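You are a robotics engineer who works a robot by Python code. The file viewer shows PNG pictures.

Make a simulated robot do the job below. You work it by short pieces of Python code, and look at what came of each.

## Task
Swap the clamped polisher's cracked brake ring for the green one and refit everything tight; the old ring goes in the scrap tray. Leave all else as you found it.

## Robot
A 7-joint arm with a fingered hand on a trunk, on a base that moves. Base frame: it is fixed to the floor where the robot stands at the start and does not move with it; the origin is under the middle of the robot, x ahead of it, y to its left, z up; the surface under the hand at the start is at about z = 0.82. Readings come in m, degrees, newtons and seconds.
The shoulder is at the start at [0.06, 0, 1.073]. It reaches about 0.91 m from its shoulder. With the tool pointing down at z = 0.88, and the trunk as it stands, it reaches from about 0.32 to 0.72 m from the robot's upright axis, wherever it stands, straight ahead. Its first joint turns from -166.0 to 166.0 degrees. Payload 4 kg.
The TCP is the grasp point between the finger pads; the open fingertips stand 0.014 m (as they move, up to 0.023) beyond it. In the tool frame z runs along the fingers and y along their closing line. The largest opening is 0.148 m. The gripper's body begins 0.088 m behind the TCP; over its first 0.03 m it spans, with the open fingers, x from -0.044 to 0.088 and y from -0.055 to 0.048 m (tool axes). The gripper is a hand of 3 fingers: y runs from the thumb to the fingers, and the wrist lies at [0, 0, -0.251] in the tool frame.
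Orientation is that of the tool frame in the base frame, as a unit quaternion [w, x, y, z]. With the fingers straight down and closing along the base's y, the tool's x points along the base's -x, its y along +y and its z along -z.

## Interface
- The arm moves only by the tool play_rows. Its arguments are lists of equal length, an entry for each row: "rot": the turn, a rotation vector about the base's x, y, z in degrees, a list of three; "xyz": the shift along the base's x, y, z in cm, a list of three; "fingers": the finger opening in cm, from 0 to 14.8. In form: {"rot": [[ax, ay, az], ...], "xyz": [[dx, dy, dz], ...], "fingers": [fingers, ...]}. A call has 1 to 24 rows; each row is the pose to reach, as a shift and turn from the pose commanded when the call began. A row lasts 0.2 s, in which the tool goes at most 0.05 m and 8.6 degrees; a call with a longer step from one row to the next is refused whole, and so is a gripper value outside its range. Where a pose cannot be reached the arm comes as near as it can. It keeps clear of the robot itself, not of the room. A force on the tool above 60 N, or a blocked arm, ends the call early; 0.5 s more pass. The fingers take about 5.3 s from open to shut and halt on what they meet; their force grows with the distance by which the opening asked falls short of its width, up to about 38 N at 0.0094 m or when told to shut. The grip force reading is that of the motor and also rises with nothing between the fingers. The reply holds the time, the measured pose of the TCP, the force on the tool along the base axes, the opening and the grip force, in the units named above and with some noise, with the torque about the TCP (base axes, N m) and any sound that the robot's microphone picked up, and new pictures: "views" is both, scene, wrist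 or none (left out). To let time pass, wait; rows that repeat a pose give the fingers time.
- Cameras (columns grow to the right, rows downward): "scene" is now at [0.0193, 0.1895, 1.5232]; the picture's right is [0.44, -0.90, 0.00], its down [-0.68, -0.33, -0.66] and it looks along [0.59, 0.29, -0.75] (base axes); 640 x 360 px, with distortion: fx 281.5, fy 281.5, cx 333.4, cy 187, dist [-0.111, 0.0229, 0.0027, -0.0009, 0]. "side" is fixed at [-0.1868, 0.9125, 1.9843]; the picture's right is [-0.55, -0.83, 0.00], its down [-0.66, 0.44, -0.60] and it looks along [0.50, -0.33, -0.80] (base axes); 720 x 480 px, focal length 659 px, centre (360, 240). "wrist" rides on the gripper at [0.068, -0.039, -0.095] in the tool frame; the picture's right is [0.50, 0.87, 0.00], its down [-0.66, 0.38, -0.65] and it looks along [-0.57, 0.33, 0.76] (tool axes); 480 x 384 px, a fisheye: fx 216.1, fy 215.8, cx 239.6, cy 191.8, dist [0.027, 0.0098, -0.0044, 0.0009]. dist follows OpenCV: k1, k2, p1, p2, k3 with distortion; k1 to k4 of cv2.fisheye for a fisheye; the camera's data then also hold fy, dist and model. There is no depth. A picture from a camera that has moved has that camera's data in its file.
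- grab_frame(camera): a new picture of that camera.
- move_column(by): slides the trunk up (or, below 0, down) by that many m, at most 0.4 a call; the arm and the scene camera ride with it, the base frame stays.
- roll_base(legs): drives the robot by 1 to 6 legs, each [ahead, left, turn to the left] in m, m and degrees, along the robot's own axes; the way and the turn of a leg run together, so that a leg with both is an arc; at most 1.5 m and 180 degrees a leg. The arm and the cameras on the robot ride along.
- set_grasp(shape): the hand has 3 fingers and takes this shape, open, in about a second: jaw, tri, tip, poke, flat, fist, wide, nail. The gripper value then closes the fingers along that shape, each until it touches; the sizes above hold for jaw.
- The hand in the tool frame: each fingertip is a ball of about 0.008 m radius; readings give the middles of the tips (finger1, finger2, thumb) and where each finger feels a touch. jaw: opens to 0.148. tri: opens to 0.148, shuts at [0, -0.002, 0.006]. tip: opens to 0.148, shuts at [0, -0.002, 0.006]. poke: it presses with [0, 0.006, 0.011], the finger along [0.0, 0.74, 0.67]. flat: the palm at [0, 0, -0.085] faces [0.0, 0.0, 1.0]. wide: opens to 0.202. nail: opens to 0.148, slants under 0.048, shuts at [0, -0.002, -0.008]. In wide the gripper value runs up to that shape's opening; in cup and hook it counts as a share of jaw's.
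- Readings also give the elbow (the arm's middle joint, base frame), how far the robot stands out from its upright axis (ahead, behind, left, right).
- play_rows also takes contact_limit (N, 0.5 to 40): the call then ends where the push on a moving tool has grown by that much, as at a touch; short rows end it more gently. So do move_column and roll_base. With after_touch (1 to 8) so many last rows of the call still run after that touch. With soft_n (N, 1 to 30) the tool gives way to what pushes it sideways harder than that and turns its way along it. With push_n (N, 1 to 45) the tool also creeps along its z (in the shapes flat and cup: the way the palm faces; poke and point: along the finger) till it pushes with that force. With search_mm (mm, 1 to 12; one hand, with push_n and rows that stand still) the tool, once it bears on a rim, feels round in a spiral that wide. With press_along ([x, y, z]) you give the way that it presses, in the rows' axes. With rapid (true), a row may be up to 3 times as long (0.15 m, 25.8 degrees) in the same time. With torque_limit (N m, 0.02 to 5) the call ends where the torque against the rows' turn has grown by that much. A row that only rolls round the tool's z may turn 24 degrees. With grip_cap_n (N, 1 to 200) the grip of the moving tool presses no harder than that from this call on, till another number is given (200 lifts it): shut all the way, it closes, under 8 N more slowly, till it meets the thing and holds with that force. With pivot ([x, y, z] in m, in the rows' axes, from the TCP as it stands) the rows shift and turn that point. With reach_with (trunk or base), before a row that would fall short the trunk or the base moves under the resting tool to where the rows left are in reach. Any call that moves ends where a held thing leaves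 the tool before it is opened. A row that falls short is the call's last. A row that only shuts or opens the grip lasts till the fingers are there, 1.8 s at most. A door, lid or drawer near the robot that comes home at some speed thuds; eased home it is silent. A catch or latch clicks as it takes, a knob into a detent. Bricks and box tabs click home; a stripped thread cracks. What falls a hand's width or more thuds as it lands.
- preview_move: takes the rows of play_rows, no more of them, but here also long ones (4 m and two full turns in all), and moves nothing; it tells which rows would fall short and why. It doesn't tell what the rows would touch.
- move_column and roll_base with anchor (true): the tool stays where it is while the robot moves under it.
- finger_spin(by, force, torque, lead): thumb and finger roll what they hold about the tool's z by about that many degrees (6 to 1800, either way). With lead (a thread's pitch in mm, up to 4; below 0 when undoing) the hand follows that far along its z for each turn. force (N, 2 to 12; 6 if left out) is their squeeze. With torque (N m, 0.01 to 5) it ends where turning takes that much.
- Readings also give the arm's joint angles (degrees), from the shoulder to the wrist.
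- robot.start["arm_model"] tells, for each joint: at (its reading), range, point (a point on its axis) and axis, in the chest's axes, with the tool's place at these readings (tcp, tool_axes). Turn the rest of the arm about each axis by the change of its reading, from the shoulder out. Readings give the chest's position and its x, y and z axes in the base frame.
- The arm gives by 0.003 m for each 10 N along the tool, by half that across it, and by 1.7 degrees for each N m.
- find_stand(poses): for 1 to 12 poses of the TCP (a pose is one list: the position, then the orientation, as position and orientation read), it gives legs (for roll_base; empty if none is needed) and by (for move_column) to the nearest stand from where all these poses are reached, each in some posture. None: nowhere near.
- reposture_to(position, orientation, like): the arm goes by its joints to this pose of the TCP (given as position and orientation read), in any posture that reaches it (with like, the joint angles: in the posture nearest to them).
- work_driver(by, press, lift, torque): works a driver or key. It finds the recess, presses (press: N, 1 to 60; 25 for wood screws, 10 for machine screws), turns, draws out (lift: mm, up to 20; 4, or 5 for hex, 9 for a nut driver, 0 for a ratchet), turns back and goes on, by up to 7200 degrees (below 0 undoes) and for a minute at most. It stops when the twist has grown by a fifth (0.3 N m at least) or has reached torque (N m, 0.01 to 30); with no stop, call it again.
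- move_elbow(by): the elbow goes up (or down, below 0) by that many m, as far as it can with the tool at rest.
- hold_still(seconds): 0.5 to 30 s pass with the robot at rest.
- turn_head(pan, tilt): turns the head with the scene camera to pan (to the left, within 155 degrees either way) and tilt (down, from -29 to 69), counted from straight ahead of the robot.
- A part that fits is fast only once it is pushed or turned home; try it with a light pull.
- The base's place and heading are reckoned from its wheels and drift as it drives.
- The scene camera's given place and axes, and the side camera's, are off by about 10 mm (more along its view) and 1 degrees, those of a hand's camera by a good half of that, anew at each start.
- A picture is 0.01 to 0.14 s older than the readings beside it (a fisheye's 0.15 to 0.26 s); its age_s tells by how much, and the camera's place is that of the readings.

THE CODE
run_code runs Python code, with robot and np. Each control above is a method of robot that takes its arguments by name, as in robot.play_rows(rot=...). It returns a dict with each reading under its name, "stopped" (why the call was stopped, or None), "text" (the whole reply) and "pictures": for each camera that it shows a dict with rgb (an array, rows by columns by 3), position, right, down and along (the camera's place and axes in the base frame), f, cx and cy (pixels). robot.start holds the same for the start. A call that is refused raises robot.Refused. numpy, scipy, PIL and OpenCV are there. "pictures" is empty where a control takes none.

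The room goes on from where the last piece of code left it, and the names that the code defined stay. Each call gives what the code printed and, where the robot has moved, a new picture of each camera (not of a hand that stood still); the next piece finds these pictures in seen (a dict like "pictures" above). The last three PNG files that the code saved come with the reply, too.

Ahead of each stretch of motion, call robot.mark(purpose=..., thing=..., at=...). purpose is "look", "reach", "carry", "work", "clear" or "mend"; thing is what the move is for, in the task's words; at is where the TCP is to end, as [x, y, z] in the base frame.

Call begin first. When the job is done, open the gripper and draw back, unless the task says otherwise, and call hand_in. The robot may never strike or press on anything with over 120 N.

Request:
begin()

```text
The code runs in /workdir/runs/start0.
time: 0.0
position: [0.3751, 0.1298, 1.0906]
orientation: [-0.001, 0.0, 1.0, 0.0]
ft_force: [-0.1, -0.3, 0.0]
torque: [0.03, 0.01, 0.02]
opening: 0.1479
gripper_force: 0.0
shape: jaw
fingertips: [[0.0714, 0.0409, 0.0061], [-0.071, 0.0407, 0.0061], [0.0, -0.0817, 0.006]]
joint angles: [-18.6, -2.5, 3.7, 111.3, 0.2, 71.2, -67.7]
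elbow: [0.082, 0.0089, 1.4095]
trunk travel left (down, up): [-0.508, 0.082]
robot x, y, heading: [0.0008, -0.0004, 0.1]
stands out: [0.457, 0.285, 0.341, 0.261]
chest position: [-0.001, -0.0003, 1.0743]
chest axes: [[1.0, 0.0, 0.0], [0.0, 1.0, -0.0001], [0.0, 0.0001, 1.0]]
head pan, tilt: [25.9, 48.8]
at 0 s; pictures: scene, wrist, side
```

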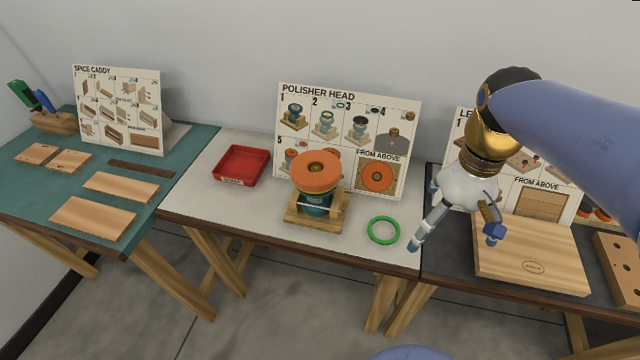

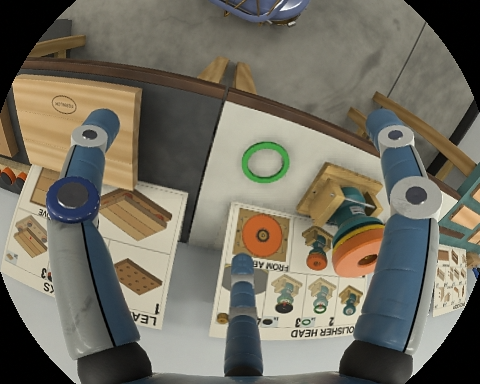

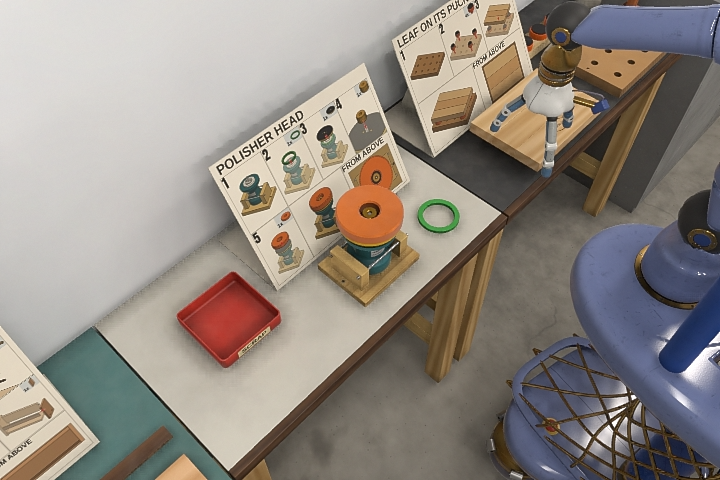

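```python
from PIL import Image
import cv2
print(robot.start.keys())
for k,v in robot.start['pictures'].items():
    print(k,{a:b for a,b in v.items() if a!='rgb'})
print(robot.start['arm_model'])
def crop(p,box,s,name):
    im=Image.fromarray(p['rgb'] if isinstance(p,dict) else p).crop(box)
    im=im.resize((int(im.width*s),int(im.height*s)),Image.LANCZOS); im.save(name)
P=robot.start['pictures']
crop(P['side'],(200,55,470,315),4,'a.png')
crop(P['scene'],(260,70,440,250),6,'b.png')
crop(P['wrist'],(200,130,420,350),5,'c.png')
```

```text
dict_keys(['stopped', 'text', 'time', 'position', 'orientation', 'ft_force', 'torque', 'opening', 'gripper_force', 'shape', 'fingertips', 'joint angles', 'elbow', 'trunk travel left (down, up)', 'robot x, y, heading', 'stands out', 'chest position', 'chest axes', 'head pan, tilt', 'pictures', 'arm_model'])
scene {'position': array([0.0193, 0.1895, 1.5232]), 'right': array([ 4.367e-01, -8.996e-01,  1.000e-04]), 'down': array([-0.6765, -0.3284, -0.6591]), 'along': array([ 0.593 ,  0.2878, -0.752 ]), 'f': 281.5, 'cx': 333.4, 'cy': 187.0, 'fy': 281.5, 'dist': array([-0.111 ,  0.0229,  0.0027, -0.0009,  0.    ]), 'model': 'radial', 'age_s': 0.037}
wrist {'position': array([0.3065, 0.0907, 1.1854]), 'right': array([-0.4997,  0.8663,  0.001 ]), 'down': array([0.6551, 0.3772, 0.6547]), 'along': array([ 0.5668,  0.3278, -0.7559]), 'f': 216.1, 'cx': 239.6, 'cy': 191.8, 'fy': 215.8, 'dist': array([ 0.027 ,  0.0098, -0.0044,  0.0009]), 'model': 'fisheye', 'age_s': 0.226}
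side {'position': array([-0.1868,  0.9125,  1.9843]), 'right': array([-0.5545, -0.8322,  0.    ]), 'down': array([-0.6647,  0.4429, -0.6016]), 'along': array([ 0.5007, -0.3336, -0.7988]), 'f': 659.4, 'cx': 360.0, 'cy': 240.0, 'age_s': 0.026}
{'at': [-18.55, -2.49, 3.73, 111.29, 0.16, 71.18, -67.74], 'range': [[-164.0, 164.0], [-84.0, 118.0], [-147.0, 147.0], [2.0, 147.0], [-164.0, 164.0], [-115.0, 115.0], [-172.0, 172.0]], 'point': [[0.06, -0.0001, -0.1617], [0.06, -0.0001, 0.0002], [0.0558, -0.0015, 0.1011], [0.0798, 0.009, 0.3381], [0.1814, 0.0507, 0.3393], [0.3741, 0.1294, 0.2684], [0.3741, 0.1294, 0.1984]], 'axis': [[0.0, 0.0001, -1.0], [-0.3182, 0.948, 0.0001], [-0.0413, -0.0139, 0.9991], [-0.3792, 0.9253, -0.0028], [0.8763, 0.3581, -0.3222], [-0.3784, 0.9257, -0.0002], [0.0004, 0.0, -1.0]], 'slides': [False, False, False, False, False, False, False], 'tcp': [0.3742, 0.1294, 0.0178], 'tool_axes': [[-1.0, 0.0005, -0.0004], [0.0005, 1.0, 0.0], [0.0004, 0.0, -1.0]]}
at 0 s; pictures: a.png, b.png, c.png
```

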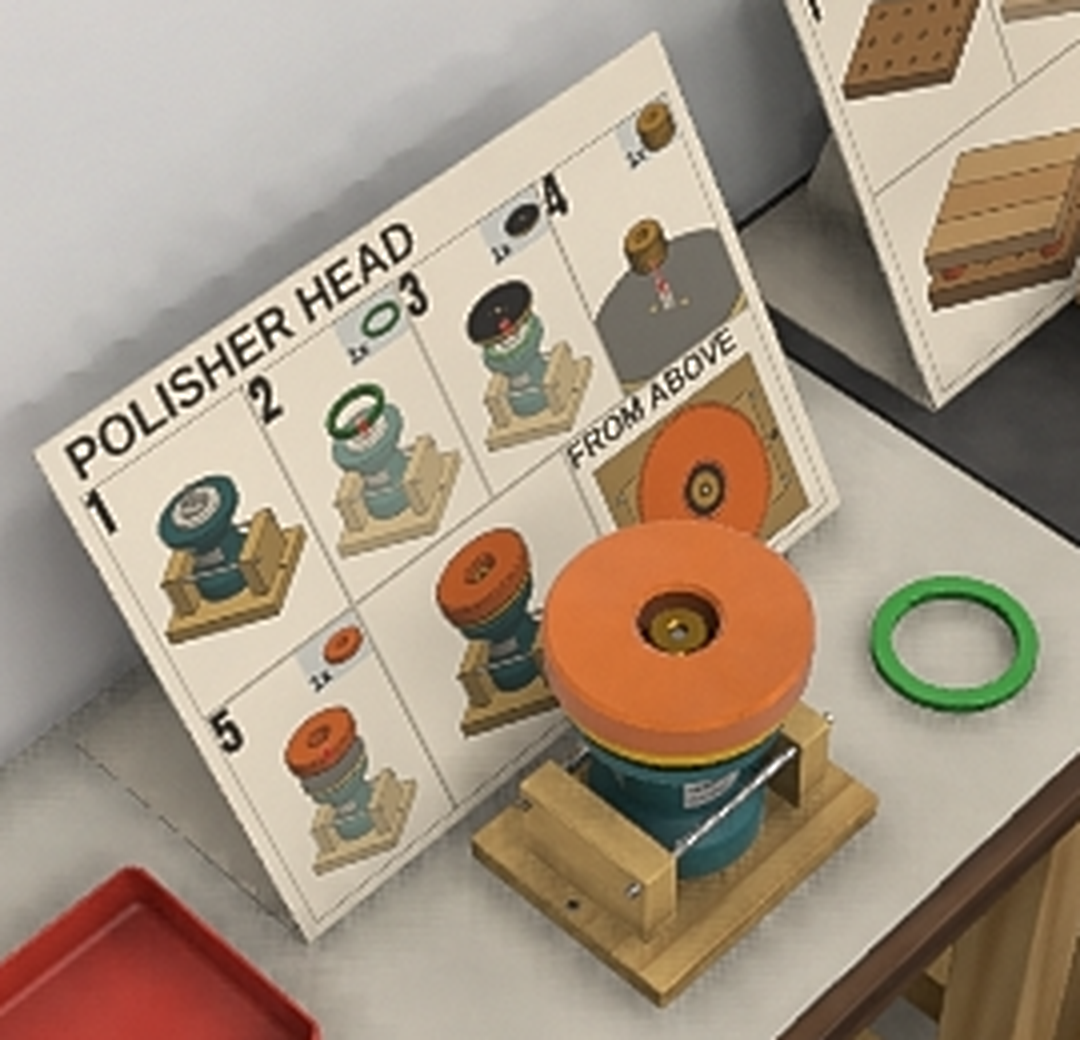

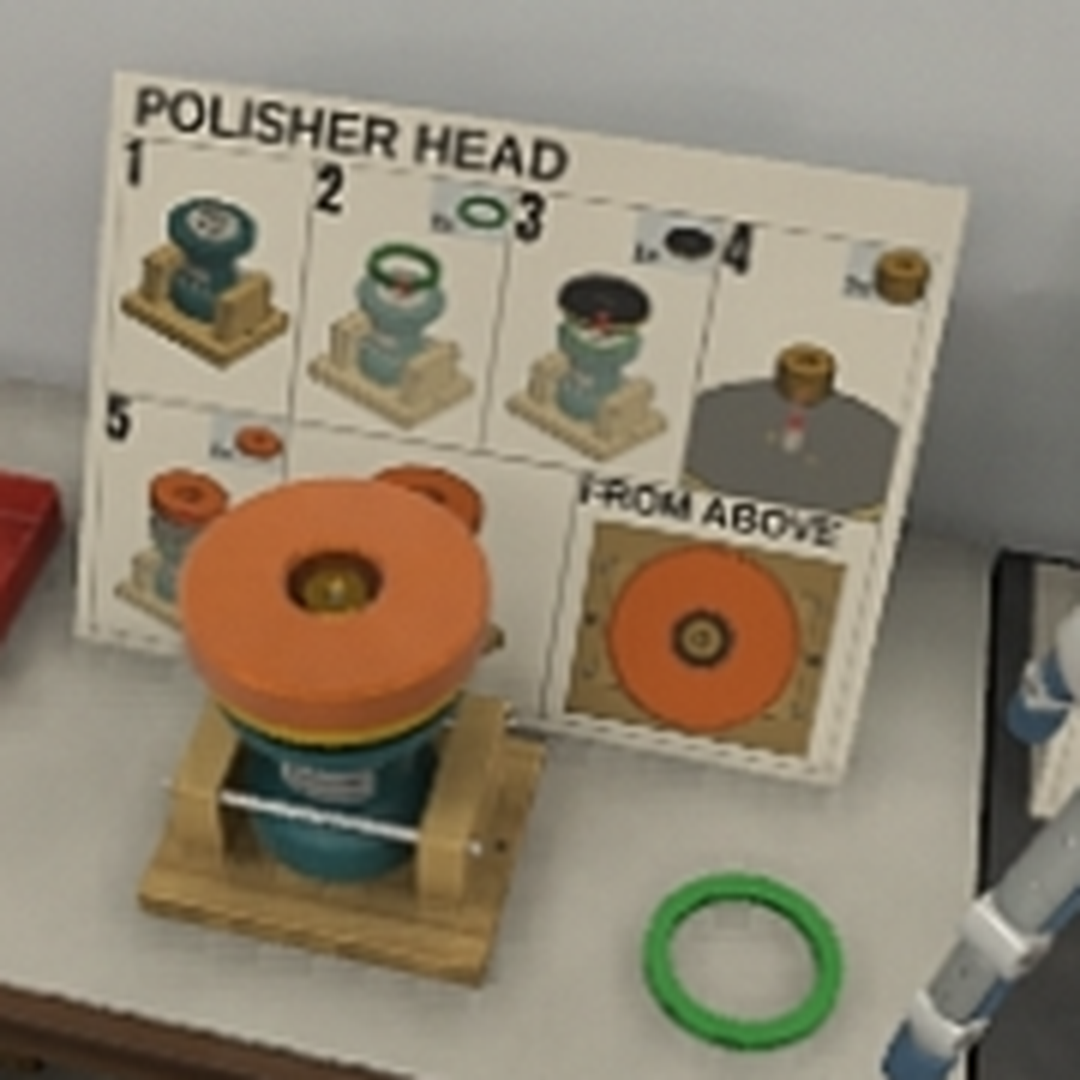

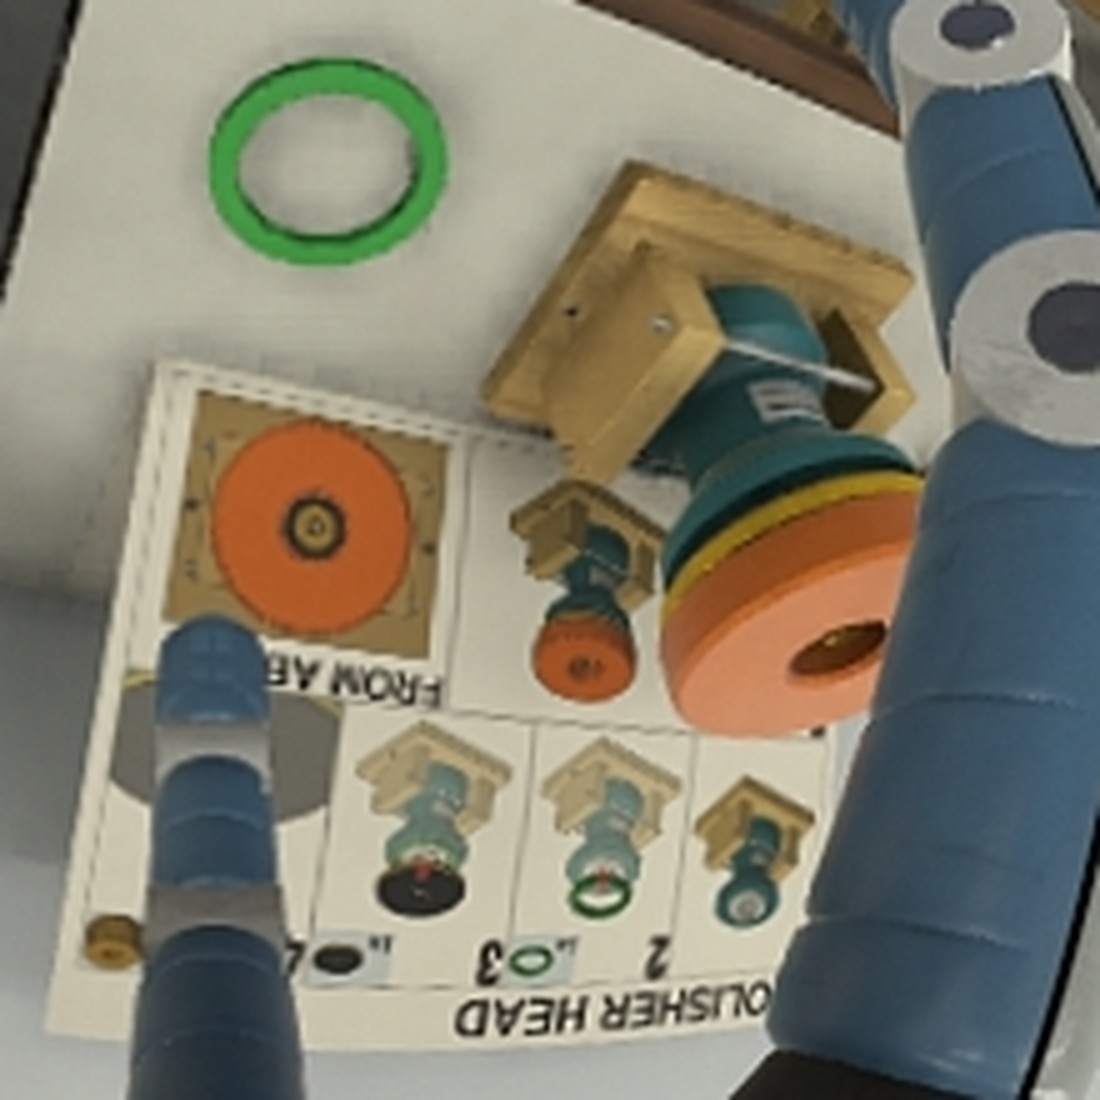

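```python
from scipy.spatial.transform import Rotation as Rot
from scipy.optimize import least_squares
def grab(cam,n=1):
    fr=[]
    for i in range(n):
        r=robot.grab_frame(camera=cam)
        p=r['pictures'][cam]; fr.append(p['rgb'].astype(float))
    p=dict(p); p['rgb']=np.clip(np.mean(fr,0),0,255).astype(np.uint8)
    return p
def KK(p): return np.array([[p['f'],0,p['cx']],[0,p.get('fy',p['f']),p['cy']],[0,0,1.]])
def RR(p): return np.array([p['right'],p['down'],p['along']])
def proj(p,X):
    X=np.atleast_2d(np.array(X,float)); Xc=(X-p['position'])@RR(p).T
    m=p.get('model')
    if m=='fisheye':
        r=np.hypot(Xc[:,0],Xc[:,1]); th=np.arctan2(r,Xc[:,2]); k=p['dist']
        td=th*(1+k[0]*th**2+k[1]*th**4+k[2]*th**6+k[3]*th**8)
        return np.c_[p['f']*td*Xc[:,0]/r+p['cx'],p['fy']*td*Xc[:,1]/r+p['cy']]
    d=np.array(p.get('dist',np.zeros(5)),float)
    return cv2.projectPoints(Xc,np.zeros(3),np.zeros(3),KK(p),d)[0].reshape(-1,2)
def ray(p,uv):
    uv=np.atleast_2d(np.array(uv,float)); m=p.get('model')
    if m=='fisheye':
        x=(uv[:,0]-p['cx'])/p['f']; y=(uv[:,1]-p['cy'])/p['fy']; td=np.hypot(x,y)+1e-12; th=td.copy(); k=p['dist']
        for i in range(20): th=td/(1+k[0]*th**2+k[1]*th**4+k[2]*th**6+k[3]*th**8)
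        d=np.c_[np.sin(th)*x/td,np.sin(th)*y/td,np.cos(th)]
    else:
        n=cv2.undistortPointsIter(uv.reshape(-1,1,2),KK(p),np.array(p.get('dist',np.zeros(5)),float),None,None,(3,50,1e-9)).reshape(-1,2)
        d=np.c_[n,np.ones(len(n))]
    d=d@RR(p); return d/np.linalg.norm(d,axis=1)[:,None]
def onz(p,uv,z):
    d=ray(p,uv); t=(z-p['position'][2])/d[:,2]; return p['position']+d*t[:,None]
def tri(obs):
    A=np.zeros((3,3)); b=np.zeros(3)
    for p,uv in obs:
        d=ray(p,uv)[0]; M=np.eye(3)-np.outer(d,d); A+=M; b+=M@p['position']
    X=np.linalg.solve(A,b)
    return X,[np.round(proj(p,X)[0]-uv,1) for p,uv in obs]
np.set_printoptions(precision=4,suppress=True)
S0={c:grab(c,8) for c in ['scene','side','wrist']}
def gcrop(p,box,s,name,pts=None,step=10):
    from PIL import ImageDraw
    im=Image.fromarray(p['rgb']).crop(box); im=im.resize((int(im.width*s),int(im.height*s)),Image.BICUBIC)
    d=ImageDraw.Draw(im)
    for x in range((box[0]//step+1)*step,box[2],step):
        X=(x-box[0]+.5)*s; d.line([(X,0),(X,8)],fill='red'); d.text((X-8,9),str(x),fill='red')
    for y in range((box[1]//step+1)*step,box[3],step):
        Y=(y-box[1]+.5)*s; d.line([(0,Y),(8,Y)],fill='red'); d.text((10,Y-5),str(y),fill='red')
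    if pts is not None:
        for u,v in pts:
            X=(u-box[0]+.5)*s;Y=(v-box[1]+.5)*s; d.ellipse([X-1,Y-1,X+1,Y+1],fill='cyan')
    im.save(name)
gcrop(S0['side'],(305,170,470,315),7,'a.png')
gcrop(S0['scene'],(275,140,410,250),8,'b.png')
crop(S0['side'],(270,70,400,200),8,'c.png')
```

```text
at 0 s; pictures: a.png, b.png, c.png
```

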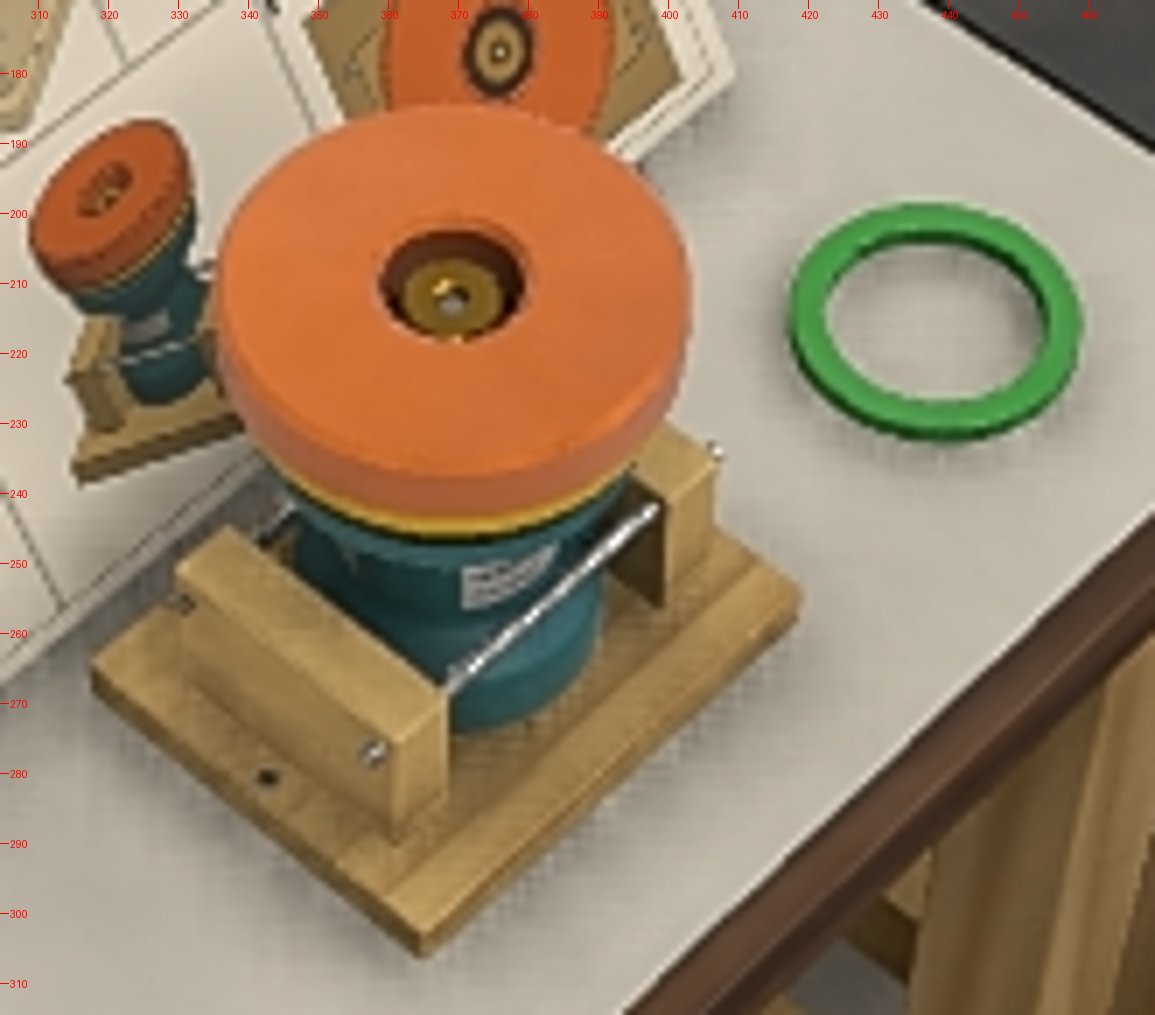

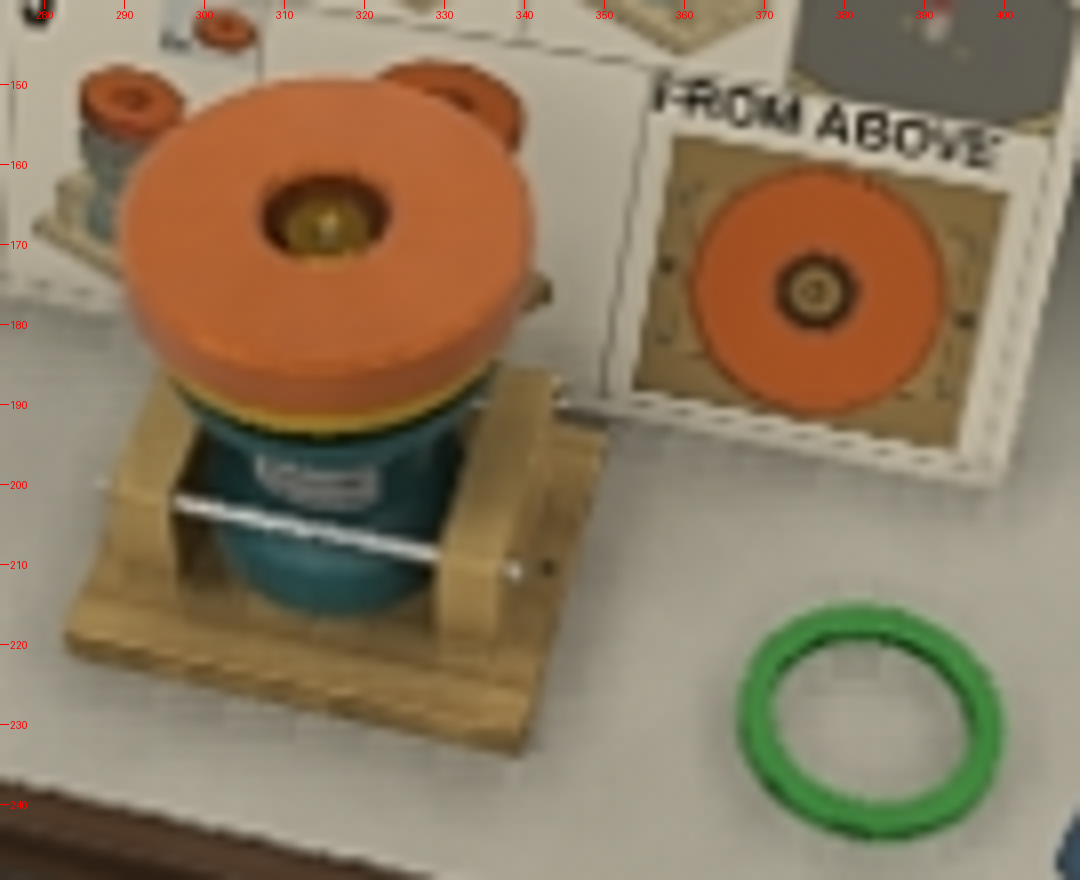

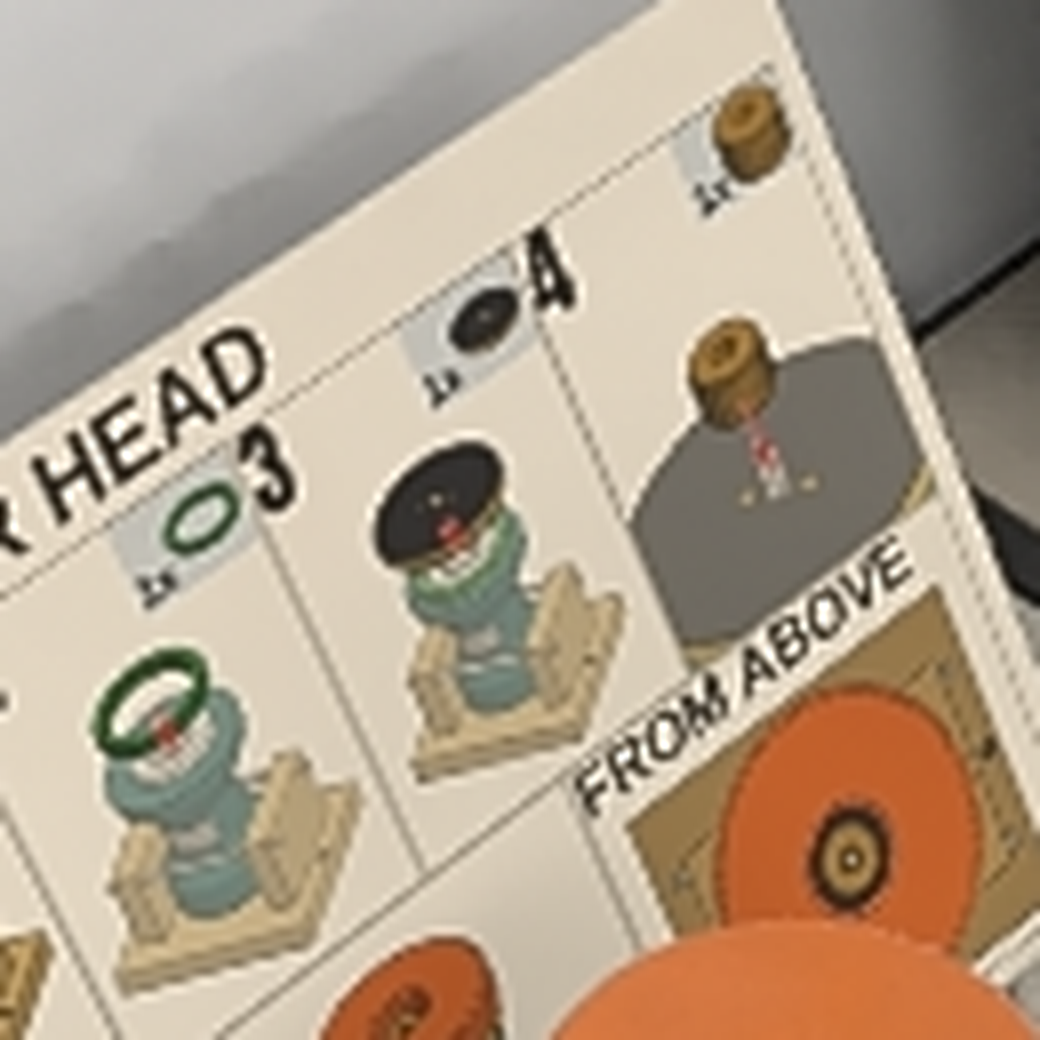

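```python
gcrop(S0['wrist'],(215,90,400,290),6,'a.png')
gcrop(S0['scene'],(150,70,520,290),4,'b.png',step=20)
gcrop(S0['side'],(80,50,620,480),3,'c.png',step=20)
```

```text
at 0 s; pictures: a.png, b.png, c.png
```

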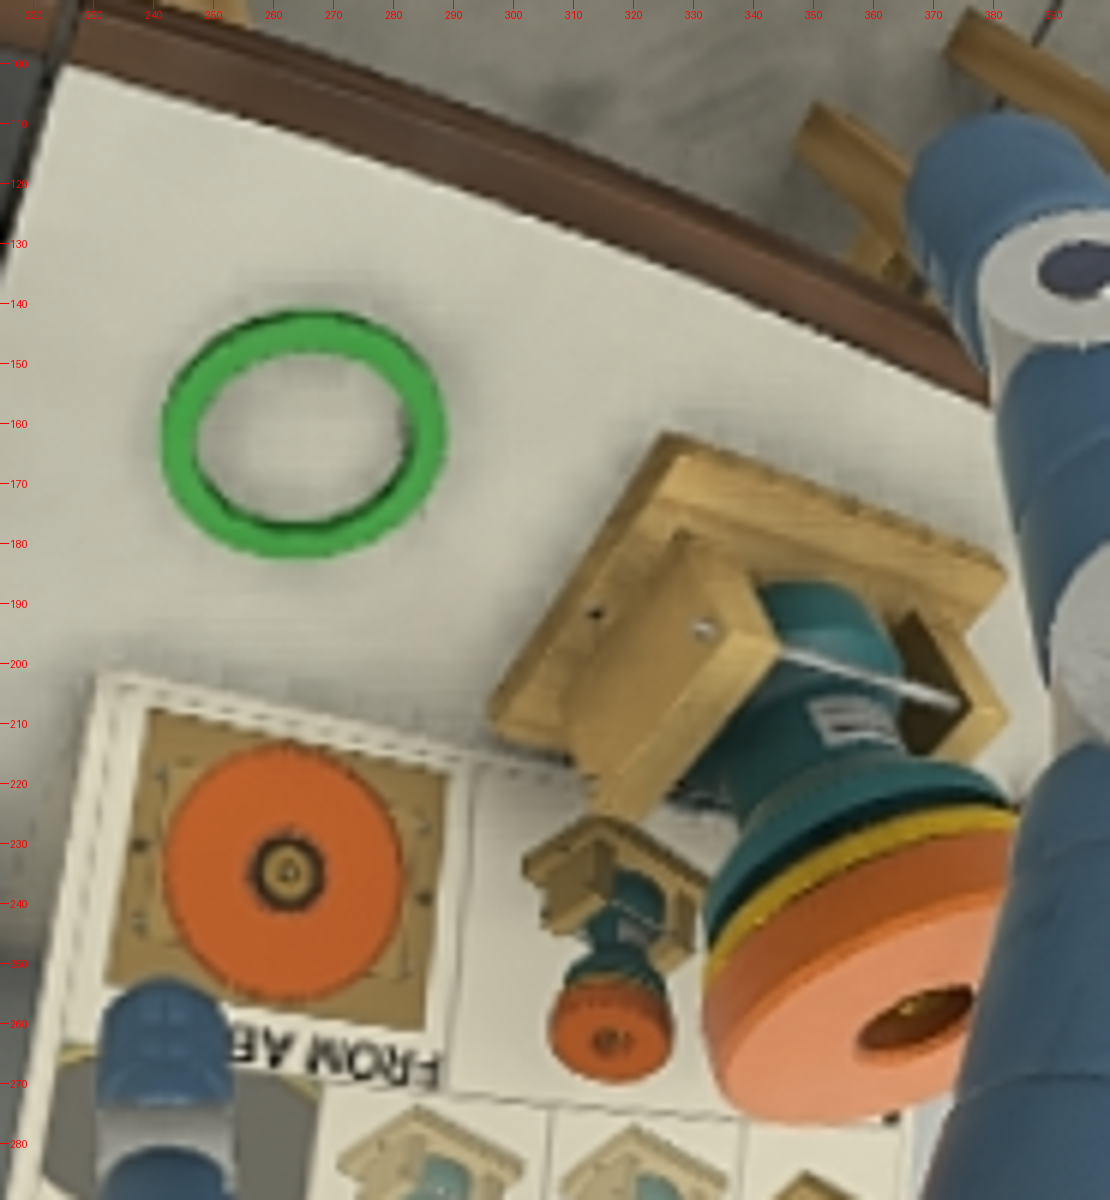

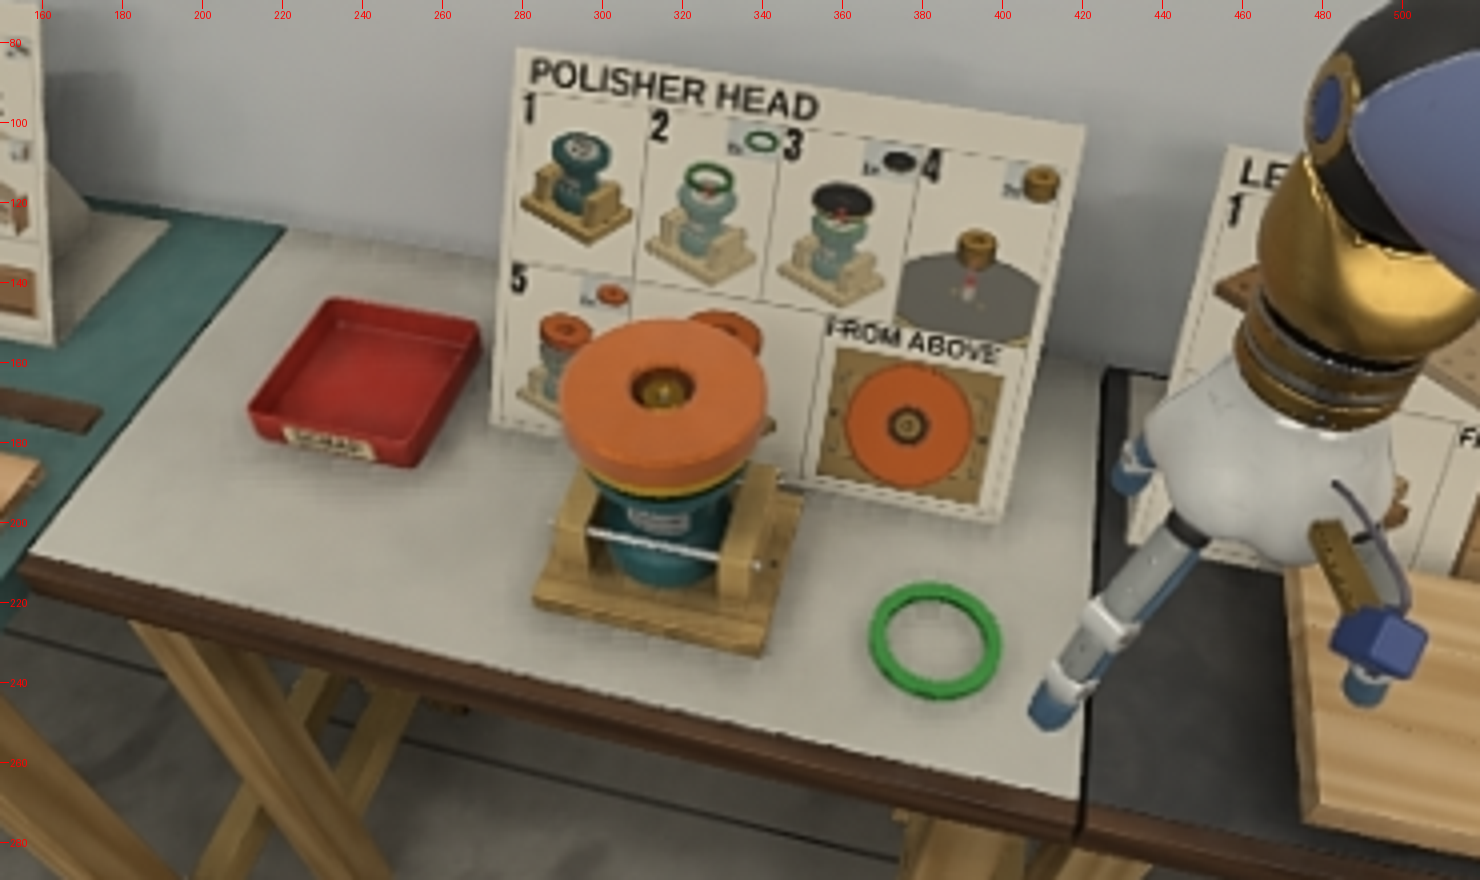

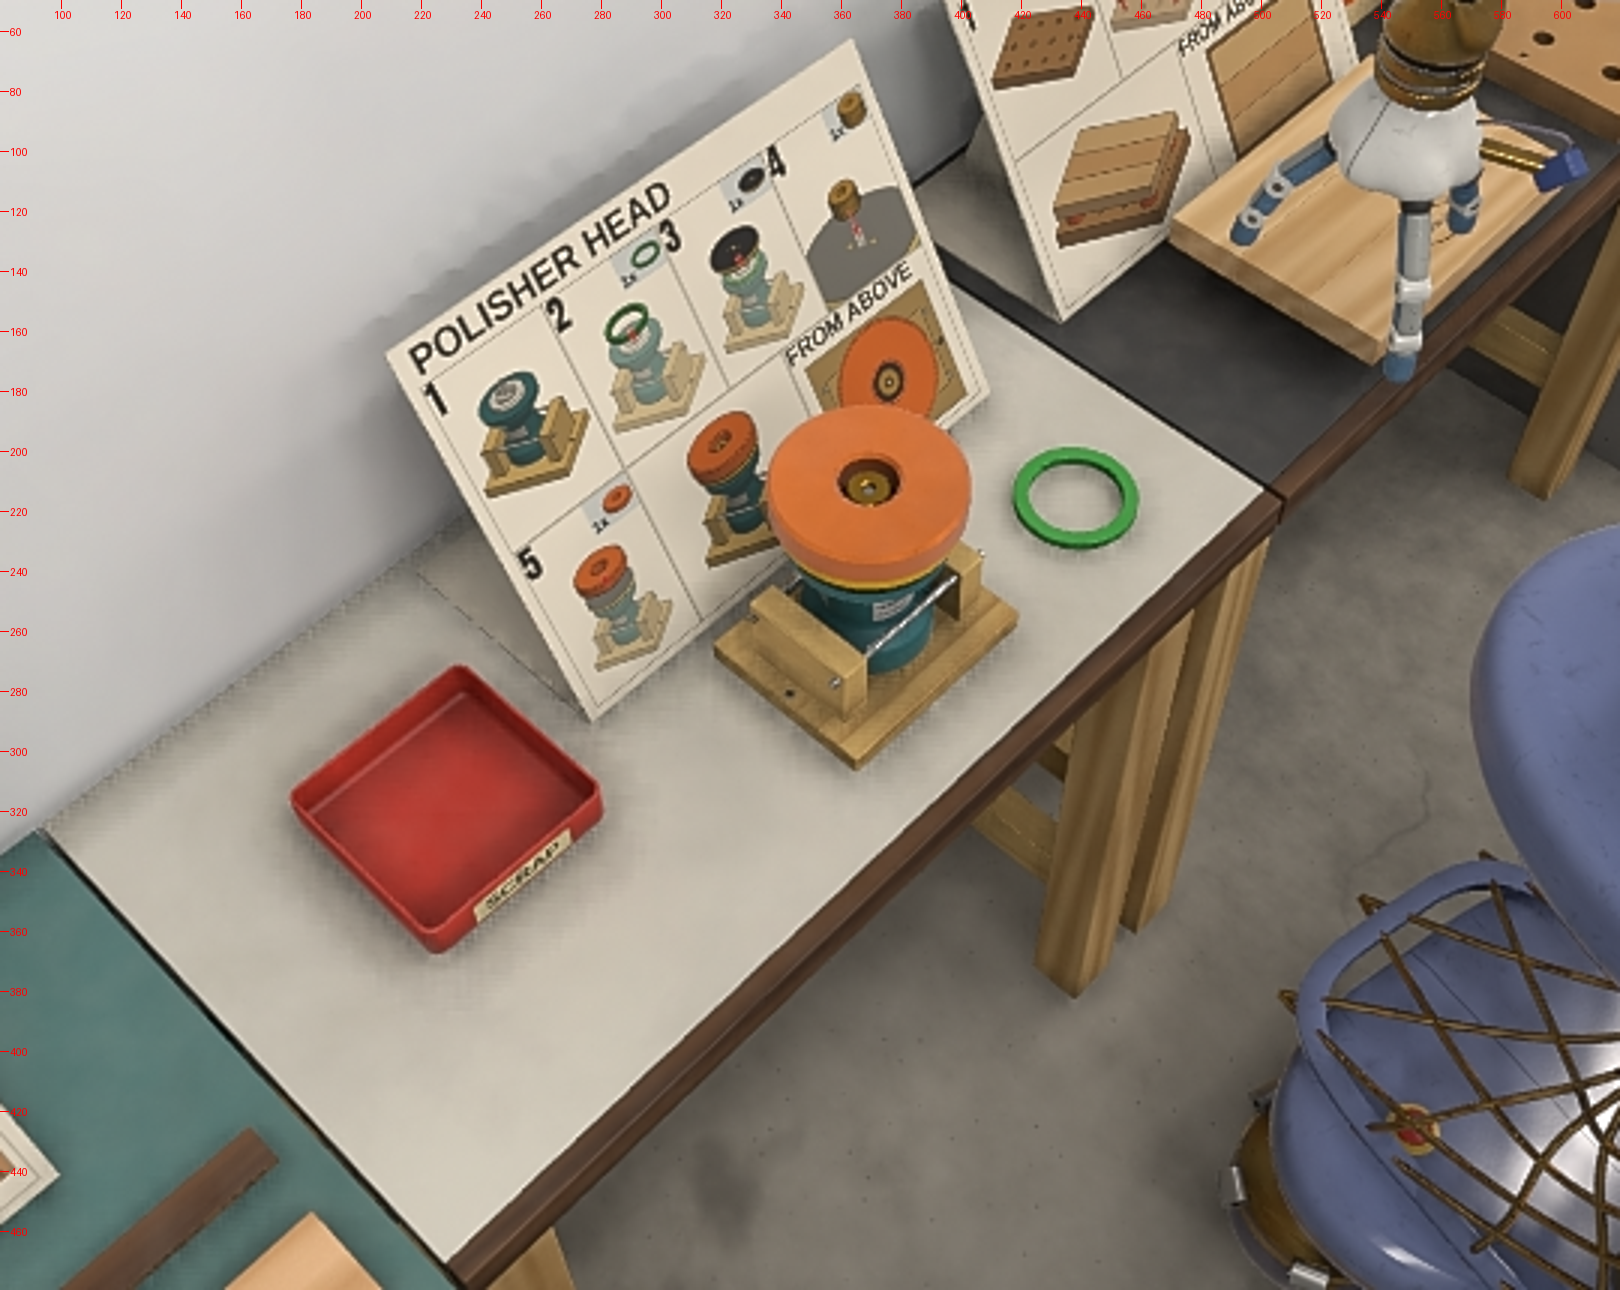

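```python
def quatR(q): return Rot.from_quat([q[1],q[2],q[3],q[0]])
def tips_w(r): return np.array(r['position'])+quatR(r['orientation']).apply(np.array(r['fingertips']))
r0=robot.start
T0=tips_w(r0)
print(proj(S0['wrist'],T0),proj(S0['scene'],T0),proj(S0['side'],T0))
gcrop(S0['wrist'],(0,0,480,384),3,'a.png',pts=proj(S0['wrist'],T0),step=20)
rr=robot.grab_frame(camera='wrist'); print(rr.keys(), rr['text'])
```

```text
[[369.3184 122.7605]
 [238.764  255.8269]
 [109.1019 123.9153]] [[412.8662 245.0522]
 [431.1185 190.3419]
 [486.5312 238.6956]] [[547.938  178.3227]
 [496.9659 133.1701]
 [568.7073 129.926 ]]
dict_keys(['stopped', 'text', 'taken', 'pictures']) taken
at 0 s; pictures: a.png
```

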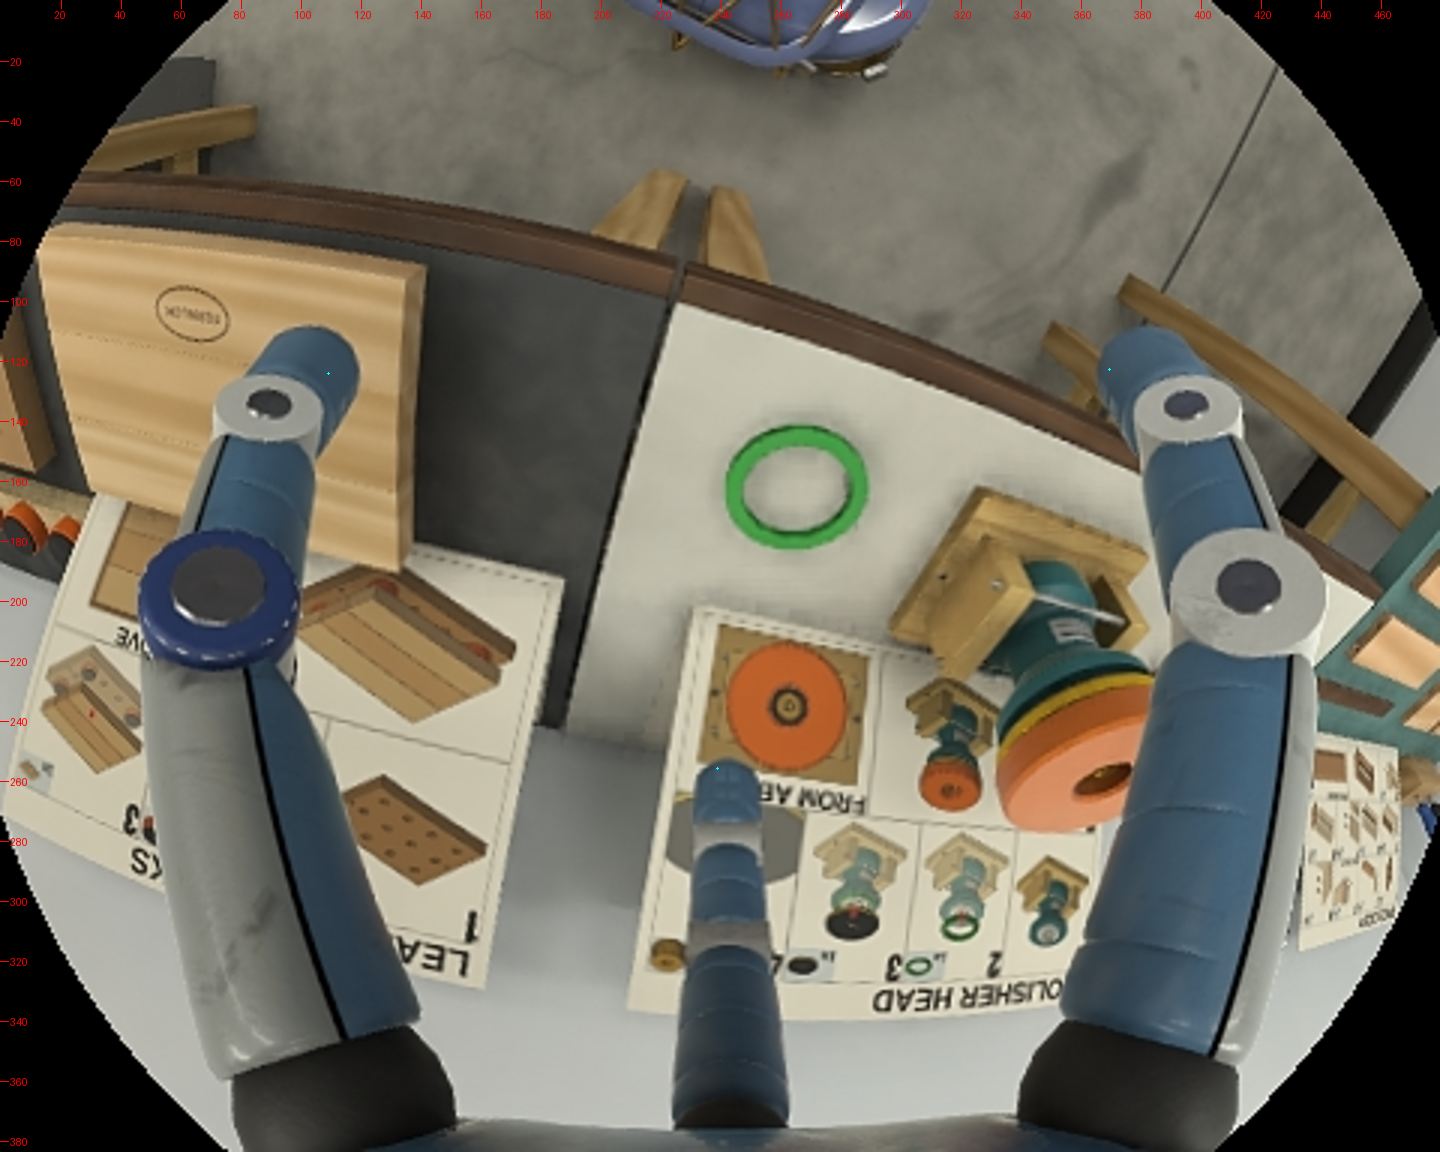

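```python
CAL={c:np.zeros(6) for c in ['scene','side','wrist']}
def fix(p,c,cal=None):
    d=CAL[c] if cal is None else cal
    R=RR(p); U,_,Vt=np.linalg.svd(R); R=U@Vt
    q=dict(p); q['position']=p['position']+R.T@d[:3]
    Rn=(R.T@Rot.from_rotvec(d[3:]).as_matrix()).T
    q['right'],q['down'],q['along']=Rn
    return q
OBS=[] # (cam, pic, name or fixed xyz, uv, sigma)
def add(c,p,d,s=0.6):
    for k,uv in d.items(): OBS.append((c,p,k,np.array(uv,float),s))
add('wrist',S0['wrist'],dict(ring=(265.2,162.5),tFR=(224.8,99.8),cBR=(230.8,202),fa=(262.5,235),screwR=(314,191.5),boltR=(331.8,194.2),pad=(367.3,259.5),cTR=(208.5,335.5)))
add('scene',S0['scene'],dict(ring=(383.3,229.3),fa=(376.6,175.9),screwR=(343,210.5),boltR=(338.8,210.8),pad=(315.1,166.3),cTL=(278.8,81),cTR=(421,101),cBR=(399,200),cBL=(272,175.5),tFR=(419,270),tFL=(157,207.5),tBL=(221.3,126.5)))
add('side',S0['side'],dict(cTL=(207.8,167.5),cTR=(363.2,62.5),cBR=(409.5,180.2),cBL=(277.2,289.8),tFR=(500.5,212.8),tFL=(228.2,470.2),tBL=(94.5,326.8),fa=(375.8,176.8),ring=(438.2,214.8),pad=(369.2,210.2),boltR=(406.8,234.1)))
for c,uvs,s in [('scene',[(412,247),(432,188.8),(490.8,241.5)],1.0),('side',[(546.2,171.5),(494.2,126.5),(566.8,122.8)],1.0),('wrist',[(381.2,123.5),(241.8,262.8),(103.5,123.5)],4)]:
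    for X,uv in zip(T0,uvs): OBS.append((c,S0[c],X,np.array(uv,float),s))
LM={}
ZP={'tFR':(0.82,0.01),'tFL':(0.82,0.01),'tBL':(0.82,0.01)}
def bundle(verbose=True):
    names=sorted({o[2] for o in OBS if isinstance(o[2],str)})
    for n in names:
        if n not in LM: LM[n]=tri([(fix(o[1],o[0]),o[3]) for o in OBS if isinstance(o[2],str) and o[2]==n])[0]
    cs=list(CAL)
    def res(x):
        cal={c:x[6*i:6*i+6] for i,c in enumerate(cs)}; L={n:x[18+3*i:21+3*i] for i,n in enumerate(names)}
        out=[]; cache={}
        for c,p,k,uv,s in OBS:
            if id(p) not in cache: cache[id(p)]=fix(p,c,cal[c])
            out+=list((proj(cache[id(p)],L[k] if isinstance(k,str) else k)[0]-uv)/s)
        for c in cs:
            m=.55 if c=='wrist' else 1
            out+=list(cal[c]/(m*np.array([.007,.007,.012,.012,.012,.012])))
        for n,(z,s) in ZP.items(): out.append((L[n][2]-z)/s)
        out+=[(L['tFR'][2]-L['tFL'][2])/.001,(L['tFR'][2]-L['tBL'][2])/.001,(L['cTL'][2]-L['cTR'][2])/.001]
        return np.array(out)
    x0=np.concatenate([CAL[c] for c in cs]+[LM[n] for n in names])
    s=least_squares(res,x0,loss='soft_l1',x_scale=0.01)
    for i,c in enumerate(cs): CAL[c]=s.x[6*i:6*i+6]
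    for i,n in enumerate(names): LM[n]=s.x[18+3*i:21+3*i]
    if verbose:
        print(CAL); 
        for n in names: print(n,LM[n])
        rs=res(s.x)
        for i,o in enumerate(OBS):
            if np.abs(rs[2*i:2*i+2]).max()>1.2: print('res',o[0],o[2],rs[2*i:2*i+2]*o[4])
bundle()
```

```text
{'scene': array([ 0.0069, -0.0002,  0.0297, -0.0096,  0.0013, -0.0121]), 'side': array([ 0.0004,  0.002 ,  0.0036, -0.0057,  0.0025,  0.0092]), 'wrist': array([-0.0017, -0.0023,  0.0081,  0.0006, -0.0006,  0.0001])}
boltR [0.445  0.37   0.8892]
cBL [0.5163 0.6461 0.8267]
cBR [0.6052 0.2399 0.8287]
cTL [0.6636 0.678  1.084 ]
cTR [0.7508 0.271  1.0841]
fa [0.618  0.3272 0.8814]
pad [0.4674 0.4504 1.0015]
ring [0.4844 0.2485 0.8268]
screwR [0.4828 0.3739 0.8412]
tBL [0.6522 0.9905 0.8182]
tFL [0.2467 0.9005 0.8181]
tFR [0.4152 0.1228 0.8181]
res wrist cBR [ 0.5609 -0.7443]
at 0 s; pictures: none, as the robot has not moved
```

```python
def circ(c,r,z,n=60):
    a=np.linspace(0,2*np.pi,n,endpoint=False); return np.c_[c[0]+r*np.cos(a),c[1]+r*np.sin(a),np.full(n,z)]
F0={c:fix(S0[c],c) for c in S0}
C=LM['pad'][:2]; G=LM['ring'][:2]
X=np.vstack([circ(C,.064,1.0015),circ(C,.064,.9765),circ(C,.0195,1.0015,20),circ(C,.058,.967),circ(G,.0455,.8268),circ(G,.035,.8268)])
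gcrop(F0['side'],(305,170,470,315),7,'a.png',pts=proj(F0['side'],X))
gcrop(F0['wrist'],(215,120,400,290),6,'b.png',pts=proj(F0['wrist'],X))
def topview(p,z,name,xr=(0.2,0.8),yr=(0.05,1.0),res=0.001):
    from PIL import ImageDraw
    xs=np.arange(xr[1],xr[0],-res); ys=np.arange(yr[1],yr[0],-res)
    Xg,Yg=np.meshgrid(xs,ys,indexing='ij')
    uv=proj(p,np.c_[Xg.ravel(),Yg.ravel(),np.full(Xg.size,z)]).reshape(*Xg.shape,2).astype(np.float32)
    a=cv2.remap(p['rgb'],uv[...,0],uv[...,1],cv2.INTER_CUBIC)
    im=Image.fromarray(a); d=ImageDraw.Draw(im)
    st=0.05 if res>=0.0005 else 0.01
    for x in np.arange(np.ceil(xr[0]/st)*st,xr[1],st):
        Y=(xr[1]-x)/res; d.text((2,Y-5),'%.2f'%x,fill='red')
        for y in np.arange(np.ceil(yr[0]/st)*st,yr[1],st):
            Xp=(yr[1]-y)/res; d.point([(Xp,Y),(Xp+1,Y),(Xp-1,Y),(Xp,Y+1),(Xp,Y-1)],fill='red')
    for y in np.arange(np.ceil(yr[0]/st)*st,yr[1],st): d.text(((yr[1]-y)/res-10,2),'%.2f'%y,fill='red')
    if name: im.save(name)
    return im
topview(F0['side'],.818,'c.png');
```

```text
at 0 s; pictures: a.png, b.png, c.png
```

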